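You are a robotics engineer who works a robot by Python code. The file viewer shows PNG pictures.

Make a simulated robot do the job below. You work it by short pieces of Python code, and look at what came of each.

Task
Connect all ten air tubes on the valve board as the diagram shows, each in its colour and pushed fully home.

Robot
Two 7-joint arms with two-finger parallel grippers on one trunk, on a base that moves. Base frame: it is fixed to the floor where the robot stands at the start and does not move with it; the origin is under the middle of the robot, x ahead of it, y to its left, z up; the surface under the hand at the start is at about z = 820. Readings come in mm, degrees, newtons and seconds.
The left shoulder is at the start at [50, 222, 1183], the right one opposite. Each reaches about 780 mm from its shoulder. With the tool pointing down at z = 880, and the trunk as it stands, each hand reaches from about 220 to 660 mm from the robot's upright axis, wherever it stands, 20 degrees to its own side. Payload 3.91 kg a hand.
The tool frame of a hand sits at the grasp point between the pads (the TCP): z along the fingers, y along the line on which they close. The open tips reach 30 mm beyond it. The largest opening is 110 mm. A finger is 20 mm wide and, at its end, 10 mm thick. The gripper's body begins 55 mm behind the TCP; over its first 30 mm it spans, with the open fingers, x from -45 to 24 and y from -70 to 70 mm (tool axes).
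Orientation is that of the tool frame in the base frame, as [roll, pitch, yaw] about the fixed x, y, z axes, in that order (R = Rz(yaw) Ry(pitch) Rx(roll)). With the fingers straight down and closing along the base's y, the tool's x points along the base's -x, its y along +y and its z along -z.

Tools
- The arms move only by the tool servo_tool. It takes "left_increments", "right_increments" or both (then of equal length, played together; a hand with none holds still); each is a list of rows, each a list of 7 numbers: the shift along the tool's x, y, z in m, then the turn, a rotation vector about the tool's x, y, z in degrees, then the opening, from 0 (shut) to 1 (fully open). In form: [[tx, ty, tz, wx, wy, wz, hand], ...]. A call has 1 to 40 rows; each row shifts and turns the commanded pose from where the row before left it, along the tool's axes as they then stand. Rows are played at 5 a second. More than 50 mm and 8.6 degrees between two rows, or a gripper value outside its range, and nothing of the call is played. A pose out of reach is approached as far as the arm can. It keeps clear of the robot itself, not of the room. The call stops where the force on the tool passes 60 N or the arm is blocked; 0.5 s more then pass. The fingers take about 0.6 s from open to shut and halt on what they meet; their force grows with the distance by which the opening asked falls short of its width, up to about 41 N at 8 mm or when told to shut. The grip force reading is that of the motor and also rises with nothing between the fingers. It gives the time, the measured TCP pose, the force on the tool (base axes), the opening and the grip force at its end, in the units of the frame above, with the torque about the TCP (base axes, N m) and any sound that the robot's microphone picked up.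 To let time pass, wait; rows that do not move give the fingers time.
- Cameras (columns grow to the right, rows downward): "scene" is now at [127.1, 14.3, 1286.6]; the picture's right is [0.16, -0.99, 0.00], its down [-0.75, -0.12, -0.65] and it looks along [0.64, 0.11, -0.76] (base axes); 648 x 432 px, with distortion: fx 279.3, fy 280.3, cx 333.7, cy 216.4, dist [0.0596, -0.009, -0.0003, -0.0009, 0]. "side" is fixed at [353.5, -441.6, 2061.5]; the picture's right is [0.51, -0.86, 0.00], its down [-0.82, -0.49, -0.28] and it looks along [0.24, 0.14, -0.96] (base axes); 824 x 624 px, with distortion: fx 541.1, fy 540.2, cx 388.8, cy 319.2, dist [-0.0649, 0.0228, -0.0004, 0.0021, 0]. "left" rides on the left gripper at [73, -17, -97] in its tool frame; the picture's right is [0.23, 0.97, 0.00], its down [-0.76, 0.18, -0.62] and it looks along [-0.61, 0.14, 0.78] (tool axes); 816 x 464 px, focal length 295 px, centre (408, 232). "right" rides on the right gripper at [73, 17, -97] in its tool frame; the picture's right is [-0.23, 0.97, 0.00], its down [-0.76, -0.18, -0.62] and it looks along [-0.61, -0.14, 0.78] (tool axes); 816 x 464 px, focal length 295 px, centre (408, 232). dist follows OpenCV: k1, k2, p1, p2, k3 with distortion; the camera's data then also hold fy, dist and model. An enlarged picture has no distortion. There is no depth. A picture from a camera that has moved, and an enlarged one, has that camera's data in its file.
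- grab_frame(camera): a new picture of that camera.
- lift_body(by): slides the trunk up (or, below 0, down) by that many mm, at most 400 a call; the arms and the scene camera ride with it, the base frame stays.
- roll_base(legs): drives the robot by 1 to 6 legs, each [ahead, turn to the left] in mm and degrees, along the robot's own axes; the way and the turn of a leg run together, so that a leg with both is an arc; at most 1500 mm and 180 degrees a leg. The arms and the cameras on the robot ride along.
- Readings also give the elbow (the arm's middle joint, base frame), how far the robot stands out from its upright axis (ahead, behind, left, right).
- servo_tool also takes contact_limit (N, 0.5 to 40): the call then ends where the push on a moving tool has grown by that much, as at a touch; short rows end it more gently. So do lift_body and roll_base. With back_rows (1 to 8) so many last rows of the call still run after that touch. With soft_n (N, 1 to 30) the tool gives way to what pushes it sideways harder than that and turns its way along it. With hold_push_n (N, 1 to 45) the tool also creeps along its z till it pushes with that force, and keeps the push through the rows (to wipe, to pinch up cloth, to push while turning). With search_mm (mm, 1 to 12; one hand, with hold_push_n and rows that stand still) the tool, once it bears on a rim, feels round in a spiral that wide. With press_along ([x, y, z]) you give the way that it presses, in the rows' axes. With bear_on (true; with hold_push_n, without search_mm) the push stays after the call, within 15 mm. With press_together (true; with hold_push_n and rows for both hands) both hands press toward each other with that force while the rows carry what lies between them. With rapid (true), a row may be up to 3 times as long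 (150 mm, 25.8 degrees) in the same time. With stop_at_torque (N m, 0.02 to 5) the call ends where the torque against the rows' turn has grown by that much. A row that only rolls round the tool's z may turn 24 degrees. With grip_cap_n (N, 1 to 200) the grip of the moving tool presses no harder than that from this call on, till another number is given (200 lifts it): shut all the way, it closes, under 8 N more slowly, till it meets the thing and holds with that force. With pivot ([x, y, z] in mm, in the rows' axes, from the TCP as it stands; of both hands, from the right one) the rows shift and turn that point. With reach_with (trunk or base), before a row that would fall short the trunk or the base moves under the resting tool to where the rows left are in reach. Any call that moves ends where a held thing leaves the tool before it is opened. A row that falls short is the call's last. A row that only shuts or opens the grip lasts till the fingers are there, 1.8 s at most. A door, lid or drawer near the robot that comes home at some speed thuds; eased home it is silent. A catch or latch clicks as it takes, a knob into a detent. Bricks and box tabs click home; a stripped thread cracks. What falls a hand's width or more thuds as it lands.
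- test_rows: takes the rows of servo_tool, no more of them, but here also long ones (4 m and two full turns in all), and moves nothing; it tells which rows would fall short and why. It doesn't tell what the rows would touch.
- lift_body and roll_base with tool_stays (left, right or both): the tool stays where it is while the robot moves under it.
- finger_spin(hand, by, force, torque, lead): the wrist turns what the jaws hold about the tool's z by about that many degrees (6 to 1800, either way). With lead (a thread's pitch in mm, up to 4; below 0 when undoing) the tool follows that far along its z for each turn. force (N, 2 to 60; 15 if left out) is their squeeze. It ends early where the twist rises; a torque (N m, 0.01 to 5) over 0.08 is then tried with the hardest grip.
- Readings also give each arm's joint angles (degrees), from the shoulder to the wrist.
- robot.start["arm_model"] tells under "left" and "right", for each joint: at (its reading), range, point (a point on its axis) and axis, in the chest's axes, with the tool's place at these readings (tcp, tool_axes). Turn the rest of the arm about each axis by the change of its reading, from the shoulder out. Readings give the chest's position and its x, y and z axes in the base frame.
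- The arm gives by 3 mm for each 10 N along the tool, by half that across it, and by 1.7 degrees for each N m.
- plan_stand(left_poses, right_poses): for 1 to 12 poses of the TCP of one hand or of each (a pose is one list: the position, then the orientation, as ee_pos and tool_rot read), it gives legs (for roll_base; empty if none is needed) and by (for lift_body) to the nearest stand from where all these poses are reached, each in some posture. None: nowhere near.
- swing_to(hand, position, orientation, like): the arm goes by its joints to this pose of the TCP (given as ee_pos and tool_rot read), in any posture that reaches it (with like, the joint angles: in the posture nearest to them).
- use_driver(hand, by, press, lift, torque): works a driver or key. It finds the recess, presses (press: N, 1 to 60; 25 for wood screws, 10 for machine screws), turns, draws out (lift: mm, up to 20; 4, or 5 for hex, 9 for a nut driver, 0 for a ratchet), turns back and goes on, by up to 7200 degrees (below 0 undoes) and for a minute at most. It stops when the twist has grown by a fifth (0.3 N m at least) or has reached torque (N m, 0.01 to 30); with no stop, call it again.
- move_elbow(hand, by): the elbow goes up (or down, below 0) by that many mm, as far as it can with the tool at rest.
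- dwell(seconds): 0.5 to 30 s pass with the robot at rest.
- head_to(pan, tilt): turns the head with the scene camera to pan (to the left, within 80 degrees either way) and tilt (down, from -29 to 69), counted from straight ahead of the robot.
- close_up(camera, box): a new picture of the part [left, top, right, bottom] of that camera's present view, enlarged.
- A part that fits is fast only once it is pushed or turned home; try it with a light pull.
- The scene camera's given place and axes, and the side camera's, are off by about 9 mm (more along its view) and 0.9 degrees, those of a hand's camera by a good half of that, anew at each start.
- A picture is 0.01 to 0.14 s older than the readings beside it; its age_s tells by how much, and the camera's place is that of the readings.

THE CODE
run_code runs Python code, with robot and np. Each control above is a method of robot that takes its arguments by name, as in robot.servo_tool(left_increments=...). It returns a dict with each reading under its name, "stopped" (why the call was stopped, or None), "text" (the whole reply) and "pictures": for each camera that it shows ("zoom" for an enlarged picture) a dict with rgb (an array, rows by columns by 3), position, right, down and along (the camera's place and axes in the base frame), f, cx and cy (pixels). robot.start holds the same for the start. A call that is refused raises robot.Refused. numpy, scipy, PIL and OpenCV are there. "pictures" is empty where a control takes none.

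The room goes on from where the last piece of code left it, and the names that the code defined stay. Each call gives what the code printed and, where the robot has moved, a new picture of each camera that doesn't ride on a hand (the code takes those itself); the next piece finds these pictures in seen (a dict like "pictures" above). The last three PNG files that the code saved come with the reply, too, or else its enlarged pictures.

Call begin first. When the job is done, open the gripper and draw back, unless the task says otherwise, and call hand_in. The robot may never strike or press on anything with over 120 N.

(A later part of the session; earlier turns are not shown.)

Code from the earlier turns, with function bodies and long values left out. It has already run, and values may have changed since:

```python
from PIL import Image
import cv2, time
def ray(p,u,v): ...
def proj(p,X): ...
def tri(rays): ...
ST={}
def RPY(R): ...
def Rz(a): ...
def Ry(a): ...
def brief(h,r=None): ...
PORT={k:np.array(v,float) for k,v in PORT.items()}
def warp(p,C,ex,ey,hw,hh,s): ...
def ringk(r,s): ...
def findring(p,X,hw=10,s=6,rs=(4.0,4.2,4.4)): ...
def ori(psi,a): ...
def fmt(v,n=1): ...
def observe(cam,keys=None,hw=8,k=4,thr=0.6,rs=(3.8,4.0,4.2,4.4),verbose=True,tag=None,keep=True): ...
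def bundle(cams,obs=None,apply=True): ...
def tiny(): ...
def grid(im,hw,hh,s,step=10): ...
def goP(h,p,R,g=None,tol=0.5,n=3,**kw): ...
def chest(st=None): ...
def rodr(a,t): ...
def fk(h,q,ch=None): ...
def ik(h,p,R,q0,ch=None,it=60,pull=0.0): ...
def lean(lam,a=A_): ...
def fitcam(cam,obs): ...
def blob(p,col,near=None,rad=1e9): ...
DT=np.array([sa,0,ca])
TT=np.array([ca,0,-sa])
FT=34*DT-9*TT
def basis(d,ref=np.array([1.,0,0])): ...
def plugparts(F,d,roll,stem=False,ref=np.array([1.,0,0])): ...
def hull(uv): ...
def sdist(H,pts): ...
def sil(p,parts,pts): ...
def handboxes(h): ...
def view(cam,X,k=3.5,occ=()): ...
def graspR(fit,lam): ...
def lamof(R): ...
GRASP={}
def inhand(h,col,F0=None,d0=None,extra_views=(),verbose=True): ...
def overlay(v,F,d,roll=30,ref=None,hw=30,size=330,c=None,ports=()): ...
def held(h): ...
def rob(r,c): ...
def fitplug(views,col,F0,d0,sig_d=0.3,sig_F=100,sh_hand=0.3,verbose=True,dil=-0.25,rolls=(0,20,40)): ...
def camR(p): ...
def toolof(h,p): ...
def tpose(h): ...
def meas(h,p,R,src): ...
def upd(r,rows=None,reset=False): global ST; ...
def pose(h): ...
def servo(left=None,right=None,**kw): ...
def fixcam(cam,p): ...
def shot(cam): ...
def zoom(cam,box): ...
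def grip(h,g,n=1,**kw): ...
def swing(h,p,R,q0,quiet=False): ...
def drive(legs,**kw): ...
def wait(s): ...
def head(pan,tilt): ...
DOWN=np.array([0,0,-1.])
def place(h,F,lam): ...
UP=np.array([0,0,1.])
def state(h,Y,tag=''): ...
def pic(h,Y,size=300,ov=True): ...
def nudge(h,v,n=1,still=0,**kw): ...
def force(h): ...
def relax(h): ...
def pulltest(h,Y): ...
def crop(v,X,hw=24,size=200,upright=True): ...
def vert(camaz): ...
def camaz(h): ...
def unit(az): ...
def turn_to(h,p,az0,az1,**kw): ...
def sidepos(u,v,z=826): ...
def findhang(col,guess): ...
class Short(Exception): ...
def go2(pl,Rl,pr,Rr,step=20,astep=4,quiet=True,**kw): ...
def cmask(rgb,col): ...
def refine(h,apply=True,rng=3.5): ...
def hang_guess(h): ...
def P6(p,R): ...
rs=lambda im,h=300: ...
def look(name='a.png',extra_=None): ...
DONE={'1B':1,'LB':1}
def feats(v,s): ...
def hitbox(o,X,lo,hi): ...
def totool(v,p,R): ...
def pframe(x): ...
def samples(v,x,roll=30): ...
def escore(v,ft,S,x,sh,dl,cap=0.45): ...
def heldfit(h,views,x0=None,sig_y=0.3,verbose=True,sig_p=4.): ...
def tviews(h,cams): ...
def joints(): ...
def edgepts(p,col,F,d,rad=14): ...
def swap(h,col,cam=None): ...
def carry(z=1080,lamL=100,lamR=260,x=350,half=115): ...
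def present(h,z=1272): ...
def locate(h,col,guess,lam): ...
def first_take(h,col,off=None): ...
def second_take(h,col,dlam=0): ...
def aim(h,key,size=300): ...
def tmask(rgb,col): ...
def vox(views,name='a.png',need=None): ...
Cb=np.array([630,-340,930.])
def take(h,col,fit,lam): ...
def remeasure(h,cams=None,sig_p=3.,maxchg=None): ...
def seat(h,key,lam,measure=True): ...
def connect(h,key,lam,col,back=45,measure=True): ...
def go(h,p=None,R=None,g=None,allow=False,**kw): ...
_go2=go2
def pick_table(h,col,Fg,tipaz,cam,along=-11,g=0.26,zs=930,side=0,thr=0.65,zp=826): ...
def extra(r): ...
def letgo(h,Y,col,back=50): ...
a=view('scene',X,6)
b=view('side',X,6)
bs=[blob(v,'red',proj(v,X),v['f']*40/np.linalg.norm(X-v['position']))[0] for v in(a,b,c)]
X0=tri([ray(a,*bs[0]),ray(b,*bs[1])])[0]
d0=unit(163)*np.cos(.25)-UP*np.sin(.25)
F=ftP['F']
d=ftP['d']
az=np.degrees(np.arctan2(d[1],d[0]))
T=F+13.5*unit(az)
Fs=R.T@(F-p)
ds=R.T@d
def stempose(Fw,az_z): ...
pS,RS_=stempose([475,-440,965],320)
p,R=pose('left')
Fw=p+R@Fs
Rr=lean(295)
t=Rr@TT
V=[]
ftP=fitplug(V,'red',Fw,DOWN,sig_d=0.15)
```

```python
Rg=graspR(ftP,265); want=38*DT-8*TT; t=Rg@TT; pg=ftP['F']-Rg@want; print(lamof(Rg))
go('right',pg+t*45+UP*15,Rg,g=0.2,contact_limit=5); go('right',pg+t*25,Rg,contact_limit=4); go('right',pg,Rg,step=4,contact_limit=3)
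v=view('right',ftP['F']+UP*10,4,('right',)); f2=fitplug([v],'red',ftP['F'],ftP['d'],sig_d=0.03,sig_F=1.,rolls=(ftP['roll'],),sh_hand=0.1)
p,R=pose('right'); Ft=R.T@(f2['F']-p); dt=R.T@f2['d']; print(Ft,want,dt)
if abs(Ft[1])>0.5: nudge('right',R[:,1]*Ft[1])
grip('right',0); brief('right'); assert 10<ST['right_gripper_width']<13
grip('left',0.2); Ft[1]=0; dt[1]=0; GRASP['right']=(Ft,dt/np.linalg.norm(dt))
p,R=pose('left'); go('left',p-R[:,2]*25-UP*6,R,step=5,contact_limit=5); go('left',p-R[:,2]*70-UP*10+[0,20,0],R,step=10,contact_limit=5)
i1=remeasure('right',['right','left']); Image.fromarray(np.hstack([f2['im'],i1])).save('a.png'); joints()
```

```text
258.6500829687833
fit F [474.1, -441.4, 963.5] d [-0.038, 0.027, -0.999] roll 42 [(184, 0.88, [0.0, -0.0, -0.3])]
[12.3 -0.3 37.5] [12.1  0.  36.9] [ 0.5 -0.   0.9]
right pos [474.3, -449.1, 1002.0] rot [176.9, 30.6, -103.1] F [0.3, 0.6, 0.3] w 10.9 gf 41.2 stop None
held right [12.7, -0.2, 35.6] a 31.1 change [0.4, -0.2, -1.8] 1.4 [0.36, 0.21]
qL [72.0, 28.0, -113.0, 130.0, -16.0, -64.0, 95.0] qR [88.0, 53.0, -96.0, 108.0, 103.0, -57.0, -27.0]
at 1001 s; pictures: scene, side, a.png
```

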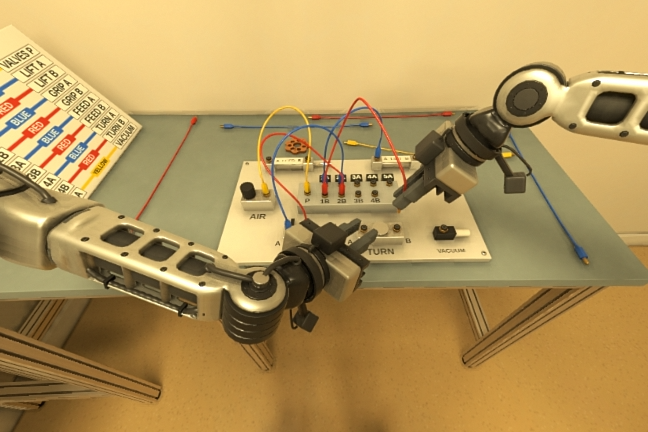

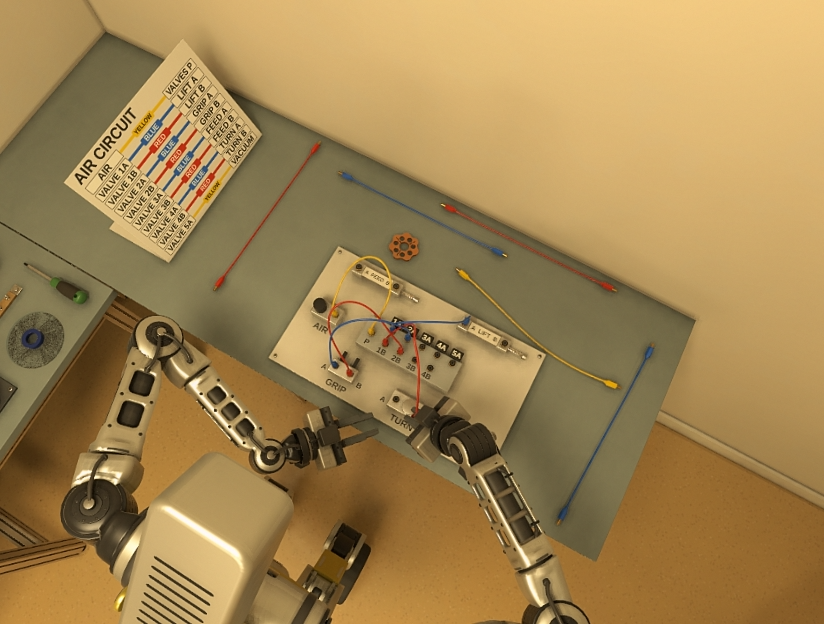

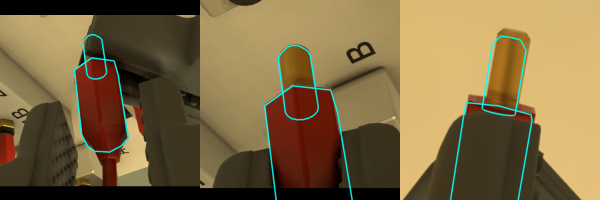

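```python
go('left',[400,-300,1040],lean(135,45),step=15,contact_limit=6)
go('left',[430,-110,1090],lean(120,15),step=20); joints()
go('right',*place('right',[560,-510,975],265),step=12,contact_limit=5)
drive([[150,0]],tool_stays='right'); head(-10,52)
go('right',*place('right',[700,-540,960],290),step=12,contact_limit=5)
go('right',*place('right',[775,-470,950],280),step=12,contact_limit=5)
go('right',*place('right',PORT['LB']+UP*38,265),step=10,contact_limit=5); joints()
wait(1); look()
```

```text
qL [129.0, 60.0, -122.0, 118.0, 110.0, -69.0, -9.0] qR [88.0, 53.0, -95.0, 108.0, 103.0, -57.0, -27.0]
base [187.8, -322.4, 1.1] None
qL [129.0, 59.0, -122.0, 118.0, 111.0, -70.0, -9.0] qR [79.0, 46.0, -89.0, 70.0, 114.0, -67.0, -68.0]
at 1033 s; pictures: scene, side, a.png
```

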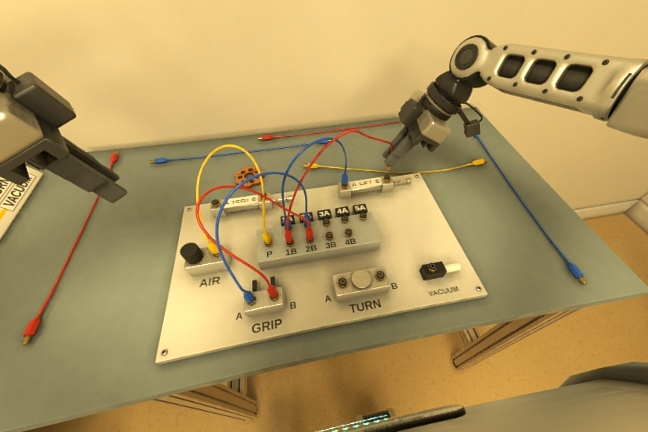

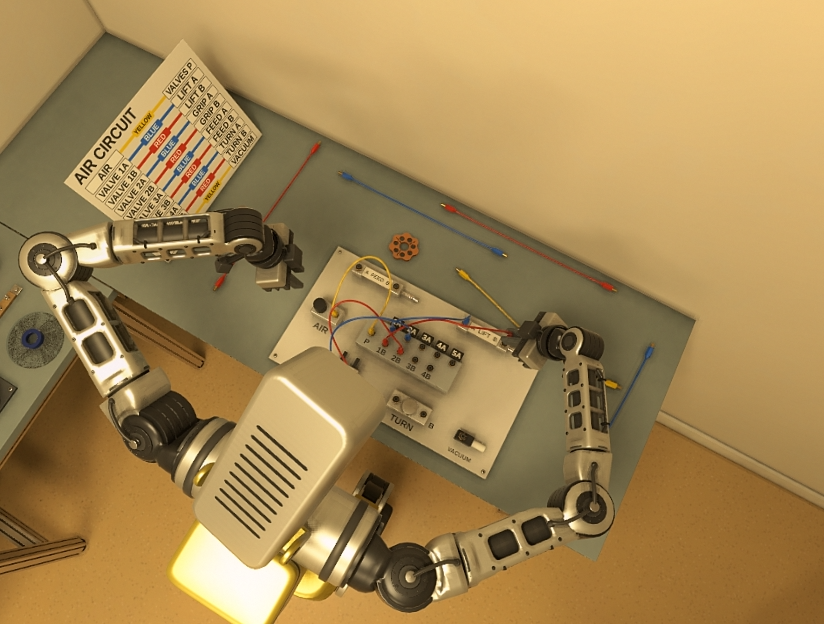

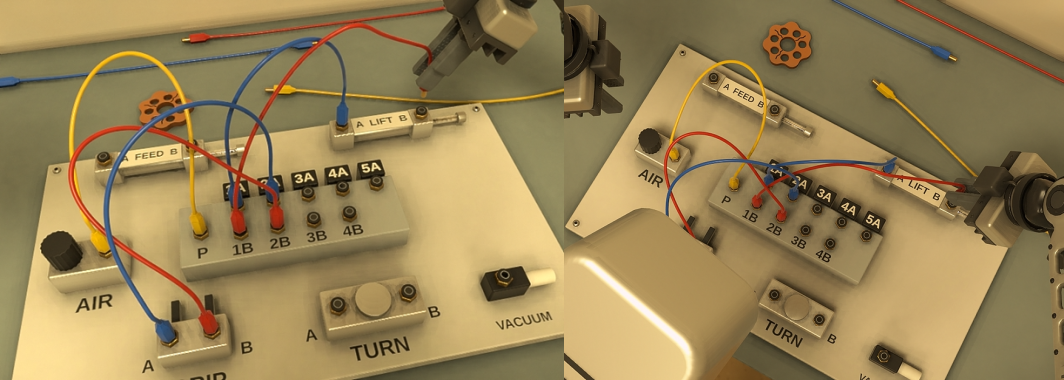

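```python
i1=connect('right','LB',265,'red',back=60)
go('right',[640,-680,1000],lean(262,20),step=15,contact_limit=5)
go('left',[600,0,1090],lean(110,15),step=20)
head(0,52); wait(0.5)
vs=[view('side',Cb,2.6),view('scene',Cb,1.5)]
drive([[-130,0]]); head(0,42); vs.append(view('scene',Cb,1.7))
VX=vox(vs); Image.fromarray(i1).save('b.png')
```

```text
held right [12.4, -0.1, 37.0] a 31.7 change [-0.3, 0.1, 1.4] 0.6 [0.35]
LB ring 0.89 off [1.0, 0.7, 1.0] tip-ring [-1.1, -0.4, 8.0]
LB ring 0.78 off [0.3, 0.7, 0.8] tip-ring [0.9, 0.0, 5.3]
  ['the right tool went since the first touch: [0.2, -0.7, -8.5]', 'heard: snap']
in face-port [0.4, -0.9, 0.4] F [-2.3, 0.0, 2.7] M [-0.07, 0.09, 0.03] w 10.8 | stopped in row 3 (right hand): it sank and bears again, or is held fro
pull [-0.5, 1.2, -7.1] push [-3.2, -2.8, 6.5]
relaxed face-port [0.6, -0.8, 0.3] F [-0.6, 2.8, 2.4] M [0.09, -0.02, -0.01] w 10.8 | 
base [57.7, -327.2, 1.2] None
at 1067 s; pictures: scene, side, a.png, b.png
```

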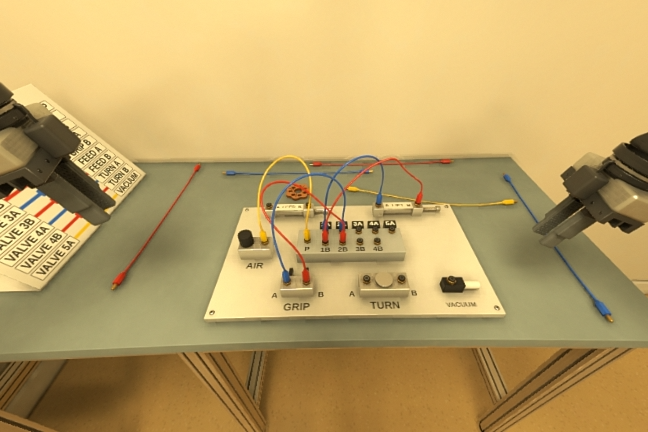

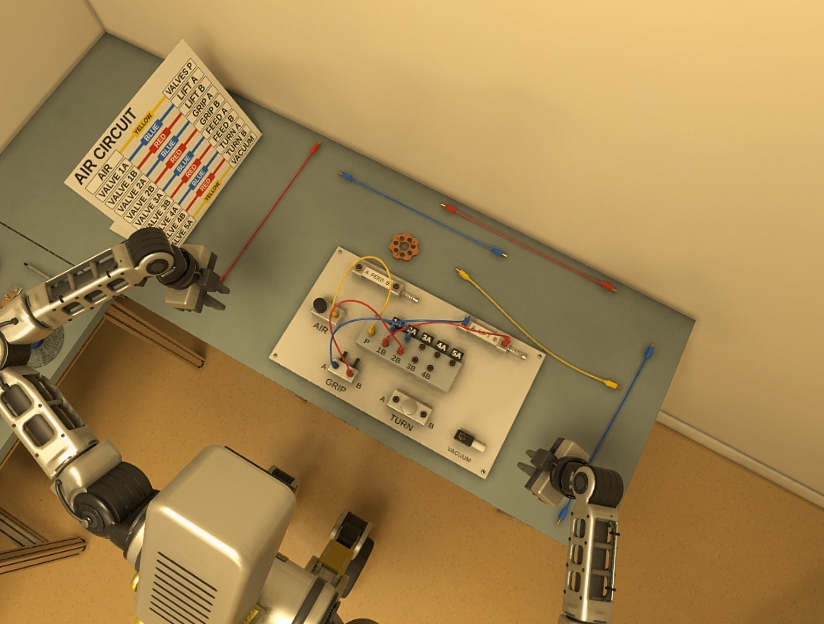

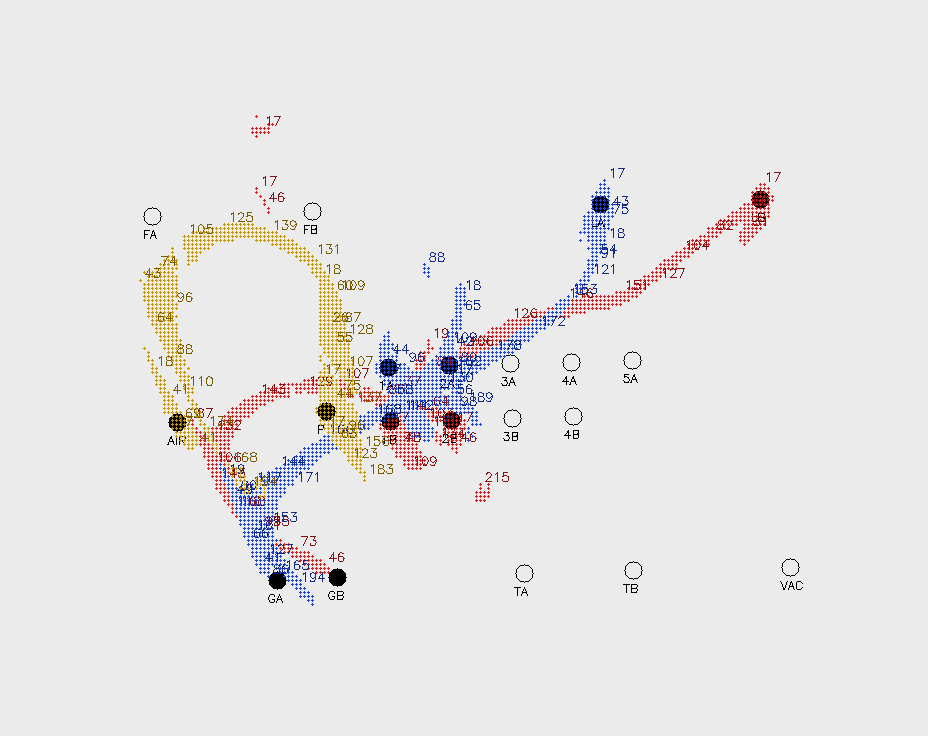

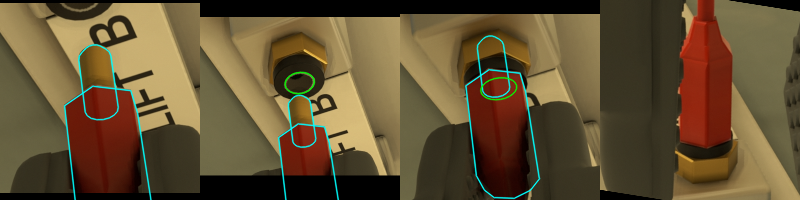

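```python
def chest_at(x,y,hd,z=1184): return (np.array([x,y,z],float),Rz(hd))
GRASP['left']=(FT.copy(),DT.copy()); GRASP['right']=(FT.copy(),DT.copy())
for hd in(-15,-25):
    ch=chest_at(190,-327,hd)
    for h,key,lam in(('left','FA',60),('left','FB',15),('left','FB',30),('right','3A',230),('right','3B',255)):
        q,e,el=ik(h,*place(h,PORT[key],lam),[80,40,-90,90,100,-70,-60],ch); print(hd,key,lam,fmt(q,0),round(e,1),fmt(el,0))
drive([[0,-18]])
Fg=sidepos(562,521); print(Fg)
go('right',[490,-820,1000],vert(185)); joints()
im=pick_table('right','blue',Fg+[6,0,0],182,182); joints(); Image.fromarray(im).save('a.png')
go('right',[460,-825,950],step=12); go('right',[470,-790,1130],step=18); go('right',[440,-760,1275],ori(15,-10),step=18); joints(); wait(1)
```

```text
-15 FA 60 [73.0, 57.0, -86.0, 72.0, 115.0, -79.0, -96.0] 0.0 [525.0, 59.0, 1134.0]
-15 FB 15 [79.0, 27.0, -92.0, 46.0, 110.0, -98.0, -131.0] 0.0 [586.0, -83.0, 1130.0]
-15 FB 30 [78.0, 33.0, -90.0, 54.0, 113.0, -91.0, -116.0] 0.2 [579.0, -51.0, 1128.0]
-15 3A 230 [80.0, 20.0, -99.0, 99.0, 69.0, -50.0, 20.0] 0.0 [432.0, -708.0, 1132.0]
-15 3B 255 [77.0, 23.0, -95.0, 98.0, 85.0, -53.0, -17.0] 0.1 [419.0, -722.0, 1118.0]
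-25 FA 60 [71.0, 74.0, -87.0, 82.0, 118.0, -74.0, -96.0] 0.1 [534.0, 68.0, 1152.0]
-25 FB 15 [76.0, 47.0, -89.0, 64.0, 111.0, -94.0, -124.0] 0.0 [608.0, -53.0, 1133.0]
-25 FB 30 [75.0, 52.0, -88.0, 69.0, 113.0, -88.0, -111.0] 0.0 [598.0, -27.0, 1133.0]
-25 3A 230 [79.0, 7.0, -97.0, 88.0, 74.0, -51.0, 10.0] 0.1 [398.0, -689.0, 1123.0]
-25 3B 255 [76.0, 10.0, -94.0, 88.0, 89.0, -56.0, -25.0] 0.0 [388.0, -700.0, 1112.0]
base [57.4, -326.1, -16.7] None
[ 460.6 -830.7  826. ]
qL [130.0, 70.0, -122.0, 104.0, 113.0, -81.0, -40.0] qR [91.0, 44.0, -91.0, 63.0, 91.0, -90.0, -4.0]
blob [473.0, -826.5, 826.0]
fit F [460.0, -826.0, 826.3] d [-0.999, 0.044, -0.025] roll 29 [(180, 0.91, [-0.0, 0.1, -0.1])]
width 12.6 41.0 [-0.8, -0.8, 0.5]
qL [129.0, 70.0, -121.0, 104.0, 114.0, -82.0, -40.0] qR [74.0, 44.0, -91.0, 60.0, 87.0, -74.0, 2.0]
qL [129.0, 70.0, -121.0, 104.0, 113.0, -81.0, -40.0] qR [135.0, 27.0, -126.0, 50.0, 124.0, -116.0, -17.0]
at 1085 s; pictures: scene, side, a.png
```

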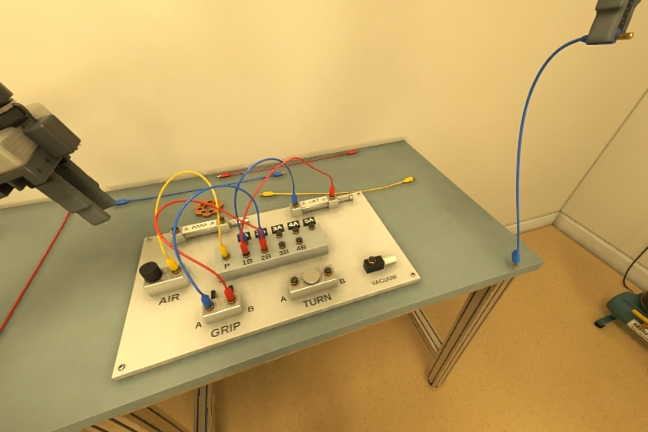

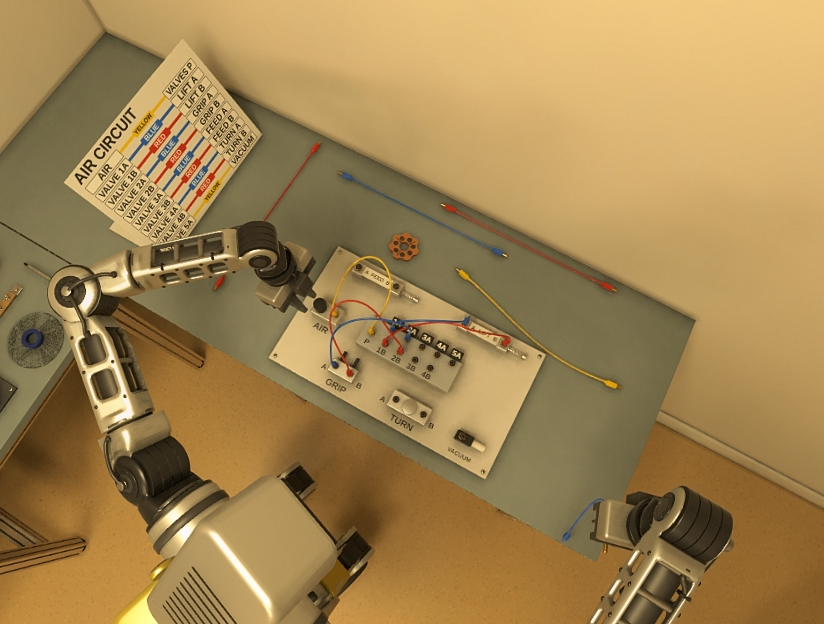

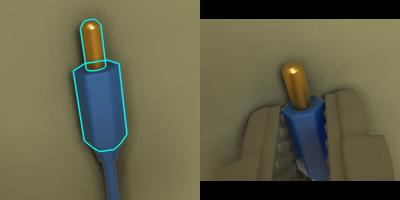

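```python
go('right',[305,-700,1280],ori(30,-8),step=15,astep=3); joints()
drive([[0,17],[-102,0]]); head(0,50)
go('right',present('right',1275),vert(268),step=15,astep=3); joints()
go('left',[365,-170,1000],lean(100))
im1=first_take('right','blue')
swap('right','blue')
im2=second_take('right','blue',dlam=0)
Image.fromarray(np.vstack([im1,im2])).save('a.png')
carry(1100,105,250)
```

```text
qL [129.0, 70.0, -121.0, 104.0, 113.0, -82.0, -40.0] qR [155.0, 48.0, -123.0, 96.0, 131.0, -114.0, -6.0]
base [-41.0, -328.0, -0.2] None
qL [129.0, 70.0, -121.0, 104.0, 113.0, -82.0, -40.0] qR [144.0, 30.0, -107.0, 94.0, 137.0, -100.0, -27.0]
guess [315.5, -369.3, 852.5]
blob [329.0, -374.0, 852.8] [0.1, 0.1] depth by size [228.0, 264.0] 244
fit F [327.5, -371.3, 843.0] d [0.026, -0.061, -0.998] roll 4 [(202, 0.99, [-0.2, 0.1, -0.3]), (207, 1.0, [0.2, -0.1, -0.3])]
grasp a 30.0
pre [10.6, 0.3, 32.9] [0.493, 0.008, 0.87] [(165, 0.93, [-0.0, 0.0, -0.3])] moved [-0.2, 0.6, -0.5]
lam 116 width 11.2 gf 41.0
held left [10.0, 0.0, 34.3] a 31.7 change [-0.6, 0.0, 1.4] 2.2 [0.38]
qL [86.0, 24.0, -116.0, 116.0, 47.0, -41.0, 48.0] qR [145.0, 30.0, -107.0, 93.0, 137.0, -101.0, -28.0]
qL [138.0, 33.0, -103.0, 100.0, 132.0, -98.0, -24.0] qR [128.0, 46.0, -121.0, 110.0, 113.0, -80.0, -35.0]
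guess [315.2, -284.3, 857.3]
blob [309.5, -335.5, 873.5] [4.4, 4.4] depth by size [173.0, 200.0] 178
Traceback (most recent call last):
  File "code94", line 8, in <module>
    im2=second_take('right','blue',dlam=0)
  File "code62", line 26, in second_take
    ft=locate(h,col,G,OUT[h]+SGN[h]*10); im=take(h,col,ft,lam); i2=remeasure(h); joints()
  File "code62", line 9, in locate
    Image.fromarray(np.hstack([rs(cv2.circle(z['rgb'].copy(),tuple(int(q) for q in b),30,(0,255,0),2)) for z,b,w in Z])).save('a.png'); raise RuntimeError('blob doubtful')
                                                                                                                                        ^^^^^^^^^^^^^^^^^^^^^^^^^^^^^^^^^^^
RuntimeError: blob doubtful
at 1131 s; pictures: scene, side, a.png
```

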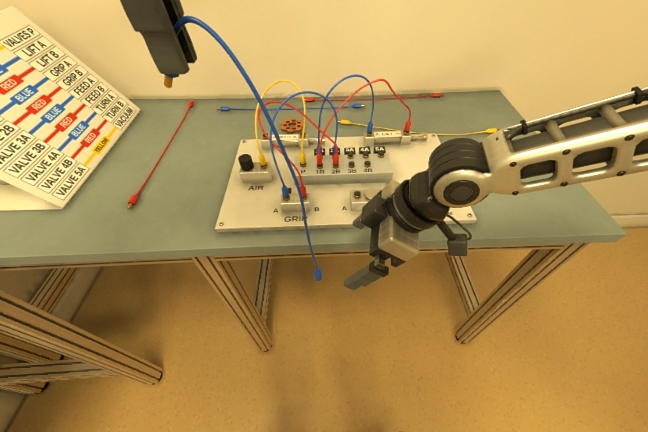

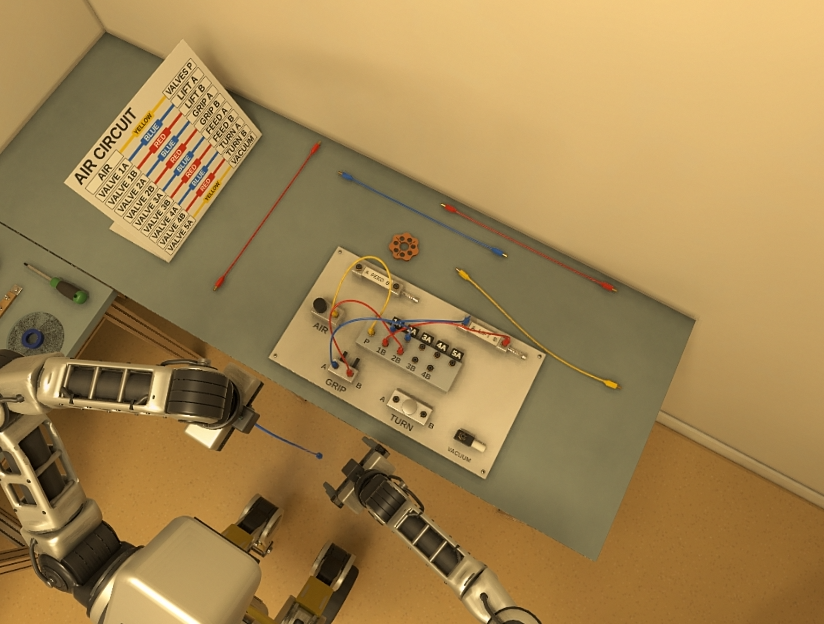

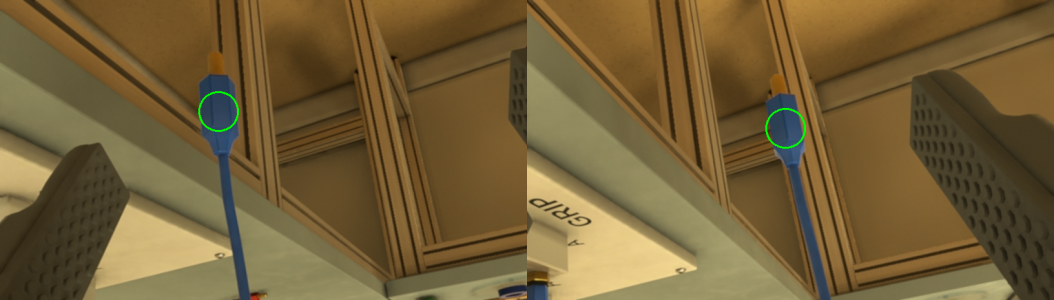

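```python
def still_blob(h,col,guess):
    last=None; ok=0
    for i in range(14):
        z=view(h,guess,2.5); b,w=blob(z,col,proj(z,guess),170)
        ok=ok+1 if last is not None and np.linalg.norm(b-last)<1.5 else 0
        if ok>=2: break
        last=b; wait(0.5)
    return z,b,w
def locate(h,col,guess,lam):
    R=lean(lam); t=R@TT; y=R[:,1]; guess=np.array(guess,float); rays=[]; Z=[]
    for s in(1,-1):
        go(h,guess+t*90+y*30*s+[0,0,35]-R@FT,R,g=1)
        z,b,w=still_blob(h,col,guess); rays.append(ray(z,*b)); Z.append((z,b,w))
    X,e=tri(rays); dep=[6.5*z['f']/w for z,b,w in Z]; print('blob',fmt(X),fmt(e),'depth by size',fmt(dep,0),round(np.linalg.norm(X-rays[0][0])))
    if max(e)>3 or np.linalg.norm(X-guess)>60 or not(0.7<dep[0]/np.linalg.norm(X-rays[0][0])<1.5):
        Image.fromarray(np.hstack([rs(cv2.circle(z['rgb'].copy(),tuple(int(q) for q in b),30,(0,255,0),2)) for z,b,w in Z])).save('a.png'); raise RuntimeError('blob doubtful')
    F=X+[0,0,-10]; V=[]
    for s in(-1,1):
        go(h,F+t*48+y*33*s+[0,0,30]-R@FT,R); wait(0.5); V.append(view(h,F-10*DOWN,3.5,(h,)))
    ft=fitplug(V,col,F,DOWN,sig_d=0.15)
    if min(q[1] for q in ft['q'])<0.7: Image.fromarray(ft['im']).save('a.png'); raise RuntimeError('fit doubtful')
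    return ft
im2=second_take('right','blue',dlam=0)
Image.fromarray(np.vstack([im1,im2])).save('a.png')
carry(1100,105,250)
```

```text
guess [315.2, -284.3, 857.3]
blob [313.7, -282.9, 856.6] [0.1, 0.1] depth by size [219.0, 228.0] 233
fit F [313.2, -282.0, 844.8] d [-0.027, 0.05, -0.998] roll 38 [(222, 1.0, [0.2, -0.3, -0.2]), (213, 1.0, [-0.2, 0.3, -0.1])]
grasp a 30.0
pre [10.1, -0.4, 33.6] [0.495, -0.0, 0.869] [(183, 1.0, [0.0, 0.0, -0.2])] moved [0.3, -0.6, 0.0]
lam 262 width 11.0 gf 40.6
held right [10.4, -0.2, 33.0] a 31.4 change [0.3, -0.2, -0.6] 1.7 [0.32]
qL [139.0, 33.0, -104.0, 100.0, 132.0, -97.0, -25.0] qR [93.0, 21.0, -123.0, 111.0, 72.0, -27.0, 17.0]
at 1152 s; pictures: scene, side, a.png
```

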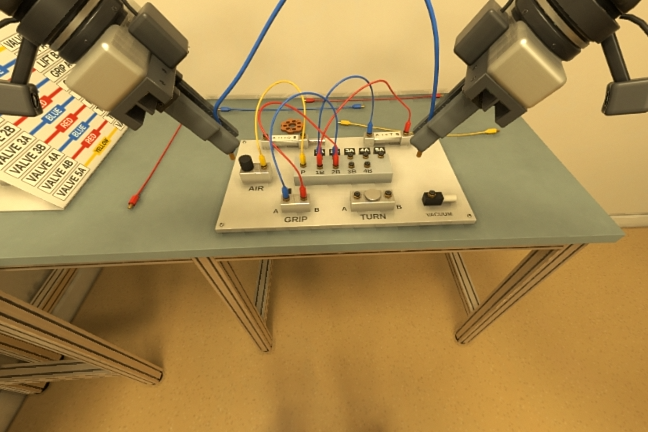

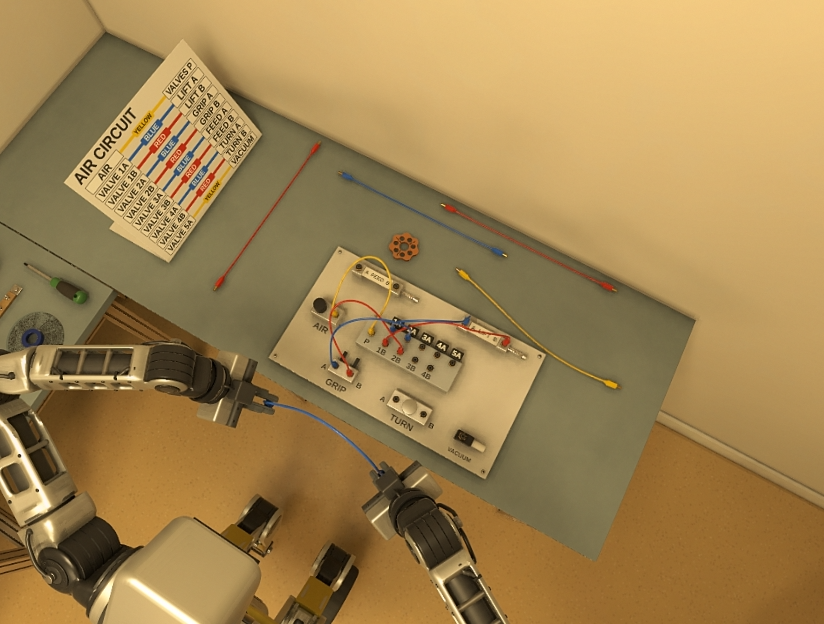

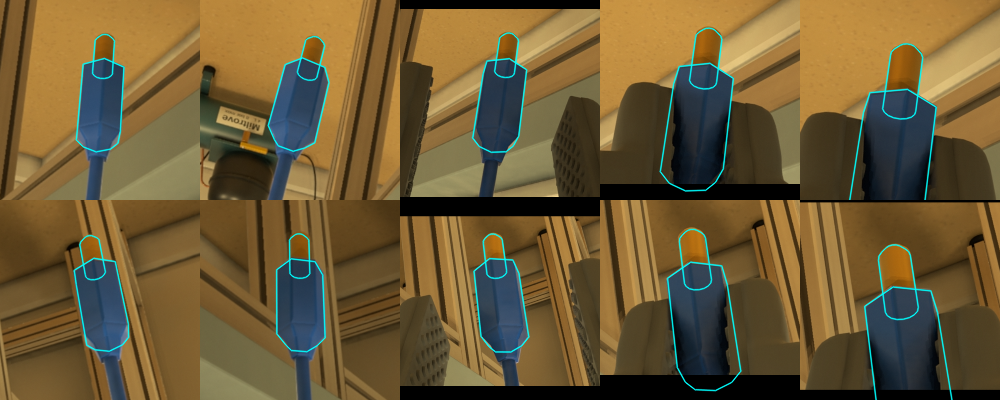

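```python
def go2(pl,Rl,pr,Rr,**kw):
    r=_go2(pl,Rl,pr,Rr,**kw)
    if r['stopped']: raise RuntimeError('stopped: '+r['stopped'][:60])
    return r
drive([[225,0],[0,-14]]); head(14,55)
i1=remeasure('left',['left','right']); i2=remeasure('right',['right','left'])
go2(*place('left',[690,-230,1100],75),*place('right',[560,-450,1000],235),step=15,astep=3)
go2(*place('left',[710,-230,1090],70),*place('right',[590,-425,925],232),step=10,astep=3,contact_limit=6)
go('right',*place('right',PORT['3A']+[0,0,36],232),step=6,contact_limit=5); joints()
wait(1); look(extra_=np.hstack([i1,i2,rs(view('right',PORT['3A']+UP*20,2.5)['rgb'],200)]))
```

```text
base [184.9, -329.7, -14.4] None
held left [10.1, 0.1, 34.3] a 31.1 change [0.1, 0.1, -0.0] -0.6 [0.34, 0.3]
held right [9.9, -0.2, 34.4] a 31.3 change [-0.5, -0.0, 1.4] -0.1 [0.32, 0.34]
qL [112.0, 52.0, -104.0, 81.0, 132.0, -84.0, -68.0] qR [103.0, 16.0, -120.0, 100.0, 87.0, -32.0, 22.0]
at 1166 s; pictures: scene, side, a.png
```

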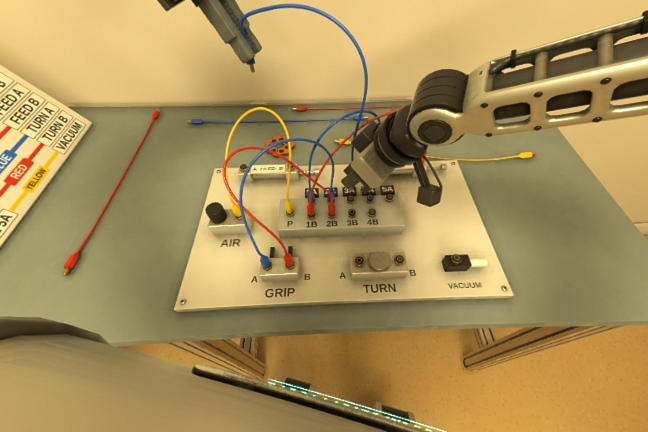

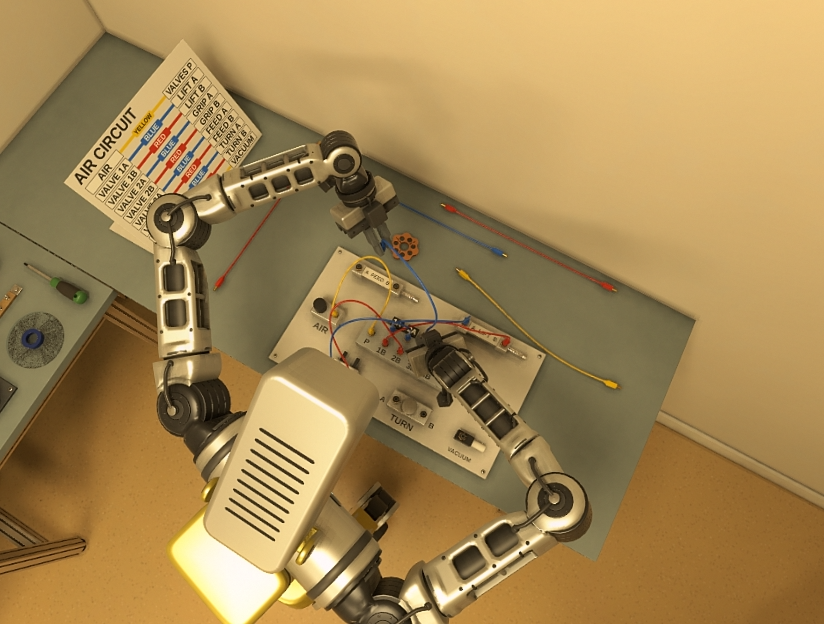

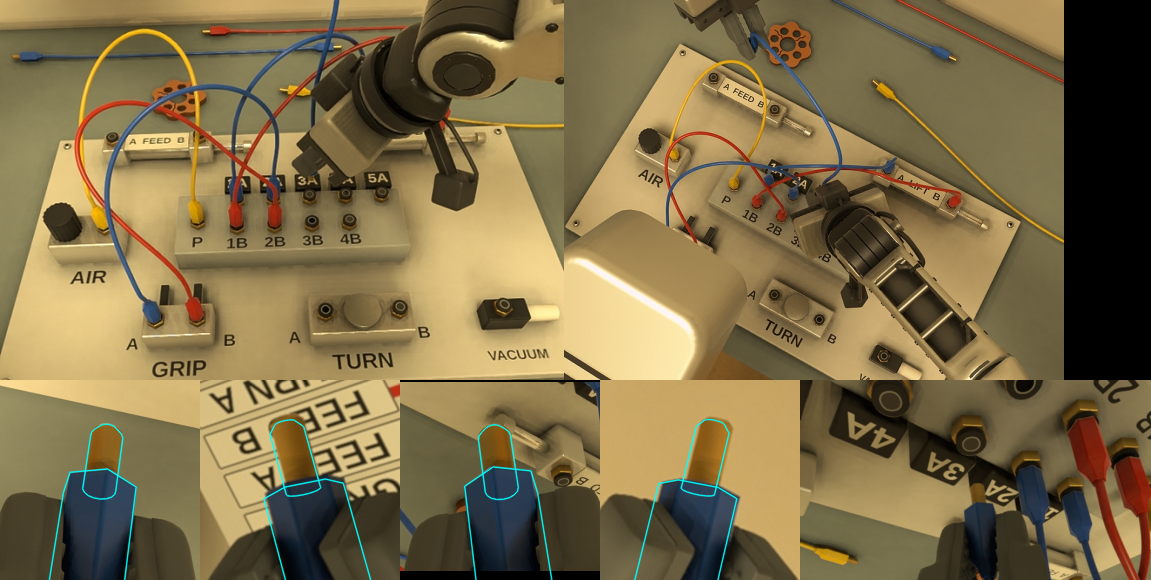

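```python
i1=connect('right','3A',232,'blue',back=70)
go('right',[520,-520,960],lean(245,30),step=12,contact_limit=5)
go('left',*place('left',[770,-200,1040],60),step=10,astep=3,contact_limit=5)
go('left',*place('left',[770,-180,950],55),step=10,astep=3,contact_limit=5)
go('left',*place('left',PORT['FA']+[15,5,45],55),step=8,contact_limit=5)
go('left',*place('left',PORT['FA']+[0,0,35],55),step=6,contact_limit=5); joints()
wait(1); look(extra_=np.hstack([i1,rs(view('left',PORT['FA']+UP*20,2.5)['rgb'],200)]))
```

```text
held right [9.9, -0.1, 34.6] a 32.1 change [0.0, 0.1, 0.2] 0.8 [0.33]
3A ring 0.85 off [0.4, 0.2, 0.5] tip-ring [-0.4, -0.2, 8.5]
3A ring 0.72 off [0.4, -0.2, 0.2] tip-ring [0.0, 0.5, 5.2]
  ['the right tool went since the first touch: [-0.3, -0.6, -6.2]', 'heard: snap']
in face-port [-1.0, 0.1, -0.7] F [-0.3, -0.7, 2.6] M [-0.04, 0.13, 0.02] w 11.0 | stopped in row 3 (right hand): it sank and bears again, or is held fro
pull [-1.9, -1.5, -7.0] push [-2.3, -3.5, 5.4]
relaxed face-port [-1.6, 0.4, -0.9] F [1.1, 1.9, 1.8] M [0.02, -0.03, 0.01] w 11.0 | 
qL [88.0, 53.0, -104.0, 68.0, 126.0, -81.0, -104.0] qR [107.0, 50.0, -124.0, 124.0, 94.0, -37.0, -12.0]
at 1208 s; pictures: scene, side, a.png
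```

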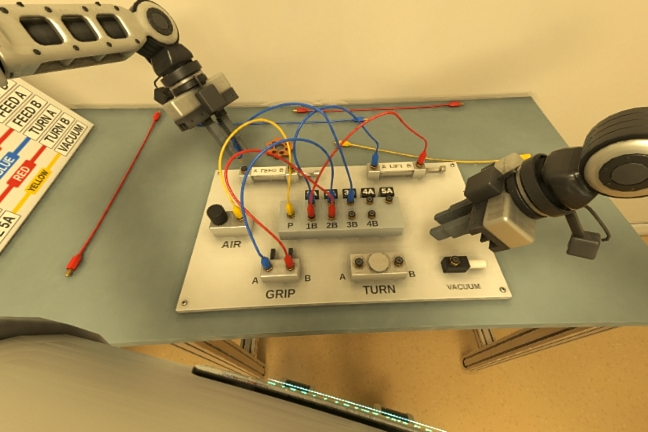

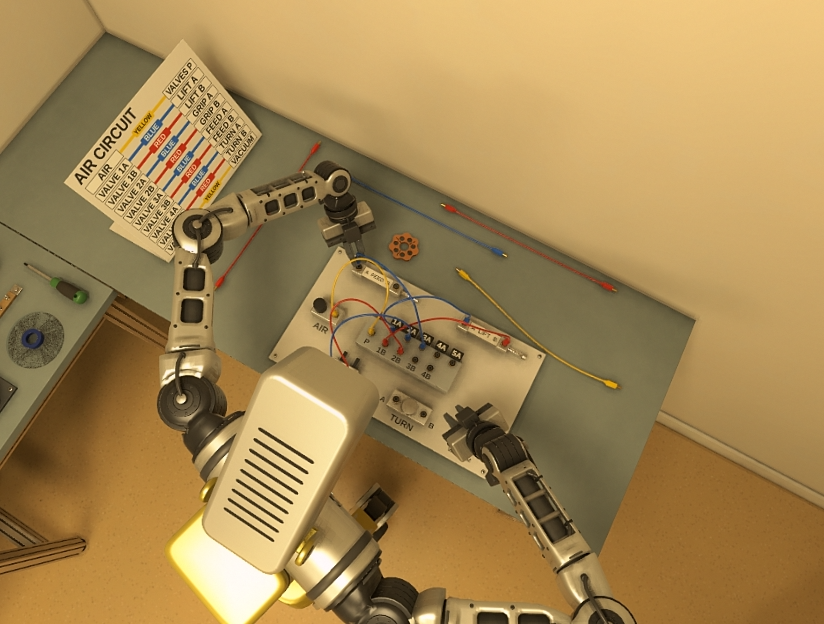

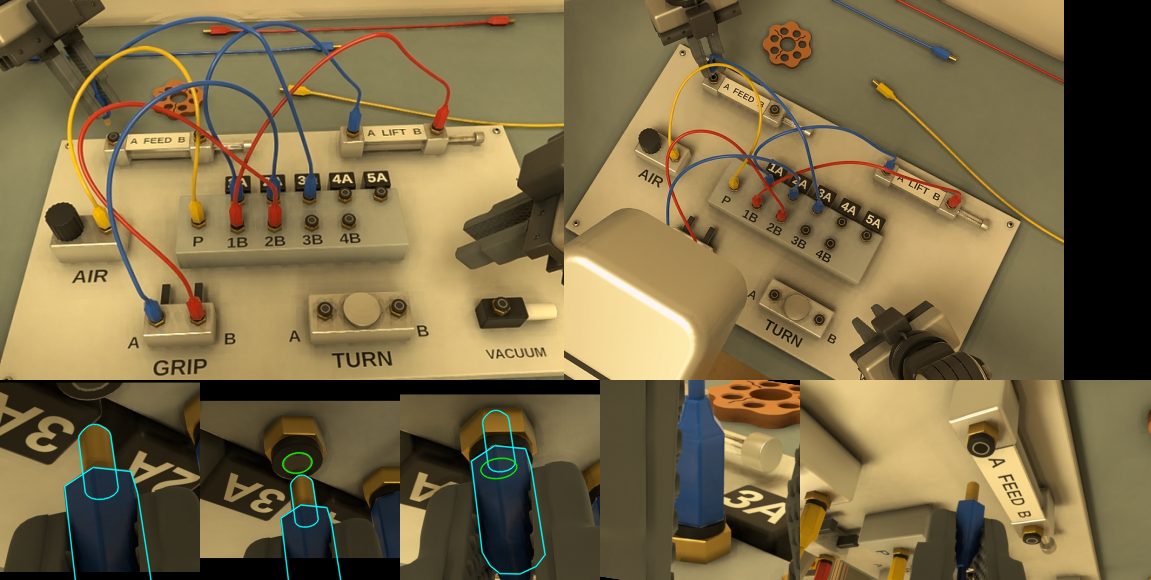

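```python
go('left',*place('left',PORT['FA']+[0,0,38],25),step=6,astep=3,contact_limit=5); joints()
i1=connect('left','FA',28,'blue',back=70)
go('left',[790,-60,1000],lean(45,25),step=12,contact_limit=5)
go('left',[680,20,1100],lean(80,15),step=15,contact_limit=6)
wait(0.5); look(extra_=i1)
```

```text
qL [87.0, 41.0, -104.0, 53.0, 122.0, -96.0, -131.0] qR [107.0, 50.0, -124.0, 123.0, 94.0, -37.0, -12.0]
held left [10.1, 0.1, 34.4] a 31.8 change [-0.0, -0.0, 0.1] 0.7 [0.34]
FA ring 0.90 off [-0.7, 0.6, 0.3] tip-ring [1.1, -0.6, 9.2]
FA ring 0.77 off [-0.5, 0.1, 0.4] tip-ring [0.1, 0.6, 4.7]
  ['the left tool went since the first touch: [0.9, 0.1, -6.5]', 'heard: snap']
in face-port [0.9, -0.2, 0.1] F [-2.3, 0.1, 1.9] M [0.02, 0.02, 0.01] w 11.2 | stopped in row 3 (left hand): it sank and bears again, or is held from
pull [-2.2, -2.1, -3.3] push [-4.7, 0.0, 11.4]
relaxed face-port [0.7, -2.2, 0.2] F [0.0, -3.3, -0.4] M [-0.06, -0.03, 0.01] w 11.2 | 
Traceback (most recent call last):
  File "code98", line 3, in <module>
    i1=connect('left','FA',28,'blue',back=70)
  File "code81", line 30, in connect
    if not pulltest(h,Y): Image.fromarray(im).save('b.png'); raise RuntimeError('pull test doubtful at '+key)
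                                                             ^^^^^^^^^^^^^^^^^^^^^^^^^^^^^^^^^^^^^^^^^^^^^^^^
RuntimeError: pull test doubtful at FA
at 1228 s; pictures: scene, side, b.png
```

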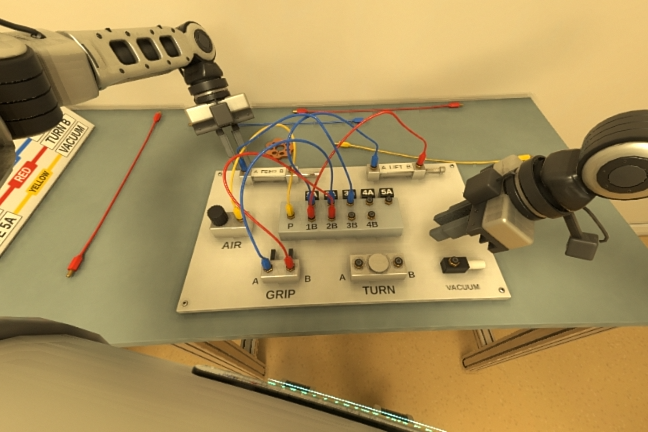

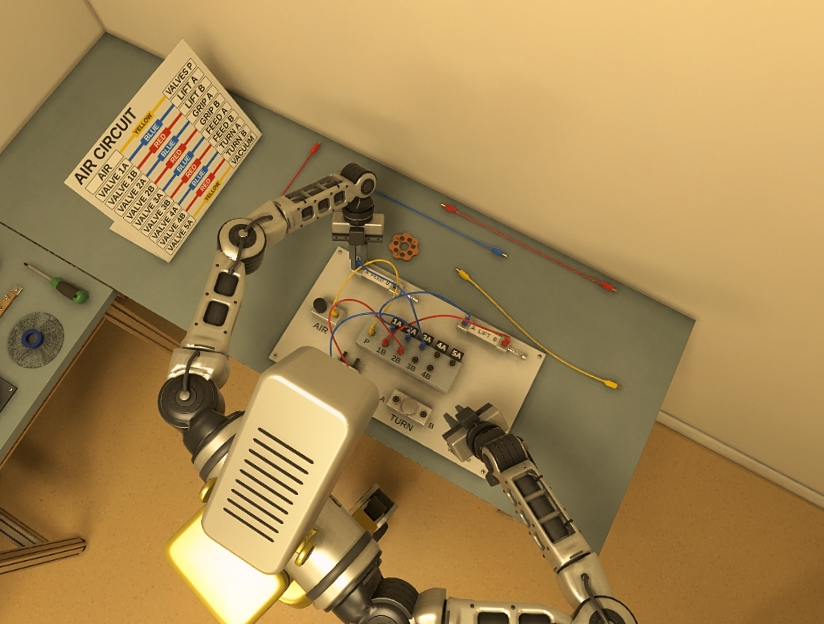

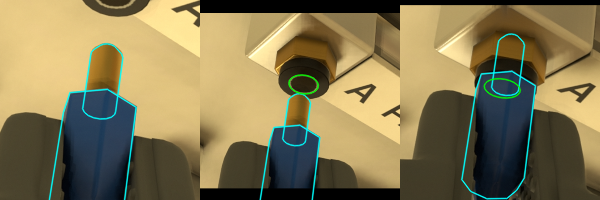

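```python
def pulltest(h,Y):
    relax(h); tot=0
    for dz in(3.0,1.5,1.5):
        nudge(h,UP*dz,n=3,still=3); tot+=dz; fp=force(h)
        if fp[2]<-5: break
    nudge(h,-UP*(tot+4),n=4,still=3); fq=force(h)
    print('pull',fmt(fp),tot,'push',fmt(fq)); relax(h); state(h,Y,'relaxed')
    return fp[2]<-5
assert pulltest('left',PORT['FA']); DONE['FA']=1
i1=letgo('left',PORT['FA'],'blue',70)
go('left',[790,-60,1000],lean(45,25),step=12,contact_limit=5)
go('left',[680,20,1100],lean(80,15),step=15,contact_limit=6)
go('right',[560,-600,1050],lean(255,20),step=15)
wait(0.5); vs=[view('side',Cb,2.6),view('scene',Cb,1.5)]
drive([[0,14],[-130,0]]); head(0,42); vs.append(view('scene',Cb,1.7))
VX=vox(vs,'b.png'); Image.fromarray(i1).save('a.png')
```

```text
pull [0.3, -1.0, -8.2] 3.0 push [-0.6, 0.3, 6.1]
relaxed face-port [0.8, 1.0, 3.9] F [-0.5, -1.8, 0.4] M [-0.05, 0.01, 0.01] w 11.2 | 
left pos [770.5, -131.3, 917.6] rot [179.7, 33.0, 27.9] F [0.0, -0.2, 0.0] w 18.9 gf 0.0 stop None
  >> left hand out of reach, approached as far as the arm can: row 4 (row 4: the arm is stretched; short by 9.0 mm and 0.0 degrees)
[78.3, 21.6, -93.6, 7.0, 111.9, -107.7, -152.0]
Traceback (most recent call last):
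  File "code99", line 11, in <module>
    i1=letgo('left',PORT['FA'],'blue',70)
  File "code86", line 5, in letgo
    go(h,p+UP*14+t*back,R,step=8,contact_limit=5)
    ~~^^^^^^^^^^^^^^^^^^^^^^^^^^^^^^^^^^^^^^^^^^^
  File "code82", line 5, in go
    r=_go(h,p,R,g,**kw)
  File "code44", line 14, in go
    if bad and not('contact_limit' in kw and r['stopped']): print(ST[h+'_joint angles']); raise Short(h)
                                                                                          ^^^^^^^^^^^^^^
Short: left
at 1240 s; pictures: scene, side
```

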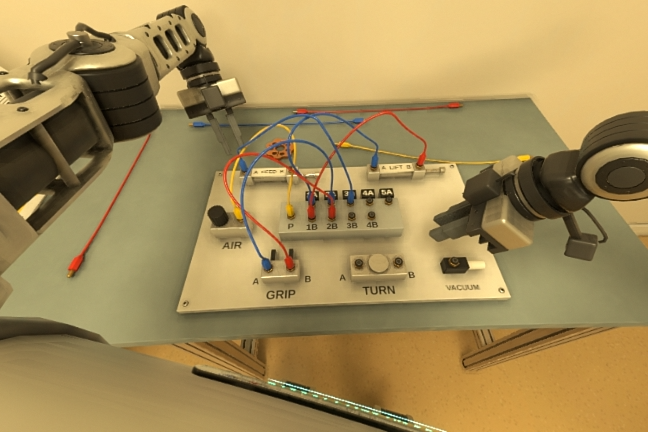

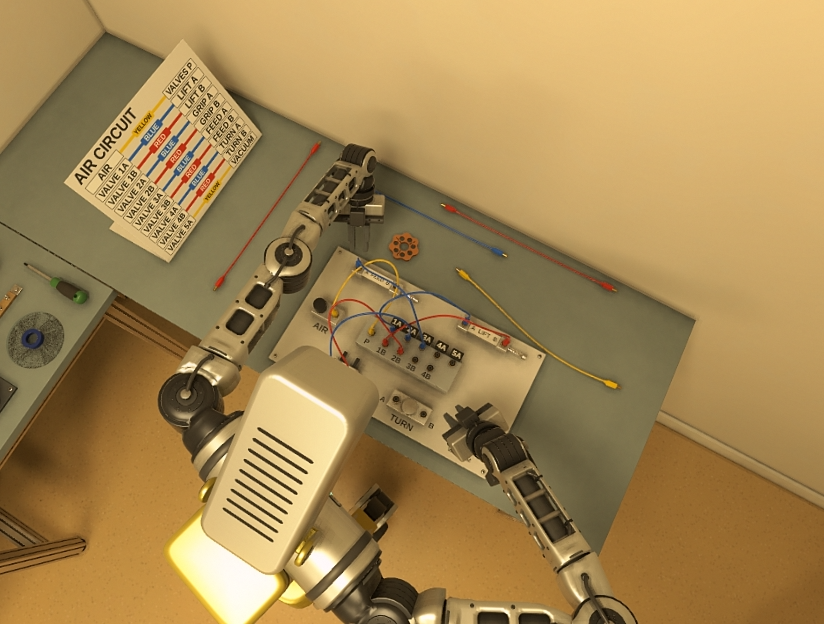

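```python
grip('left',0.5); X=PORT['FA']+UP*5
ims=[crop(view('left',X,6),X,16,300),crop(view('scene',X,6),X,16,300)]
v=view('left',X,6,('left',)); fs=fitplug([v],'blue',PORT['FA'],DOWN,sig_d=0.02,sig_F=np.array([.5,.5,5])); print(fs['F']-PORT['FA'])
Image.fromarray(np.hstack(ims)).save('a.png')
go('left',[765,-50,990],lean(55,25),step=12,contact_limit=5)
go('left',[680,20,1100],lean(80,15),step=15,contact_limit=6)
go('right',[560,-600,1050],lean(255,20),step=15)
wait(0.5); vs=[view('side',Cb,2.6),view('scene',Cb,1.5)]
drive([[0,14],[-130,0]]); head(0,42); vs.append(view('scene',Cb,1.7))
VX=vox(vs,'b.png')
```

```text
fit F [725.5, -156.1, 870.5] d [-0.001, 0.005, -1.0] roll 32 [(172, 1.0, [-0.3, -0.0, -0.1])]
[ 0.7 -0.6 -0.4]
base [52.1, -329.1, -0.1] None
at 1258 s; pictures: scene, side, a.png, b.png
```

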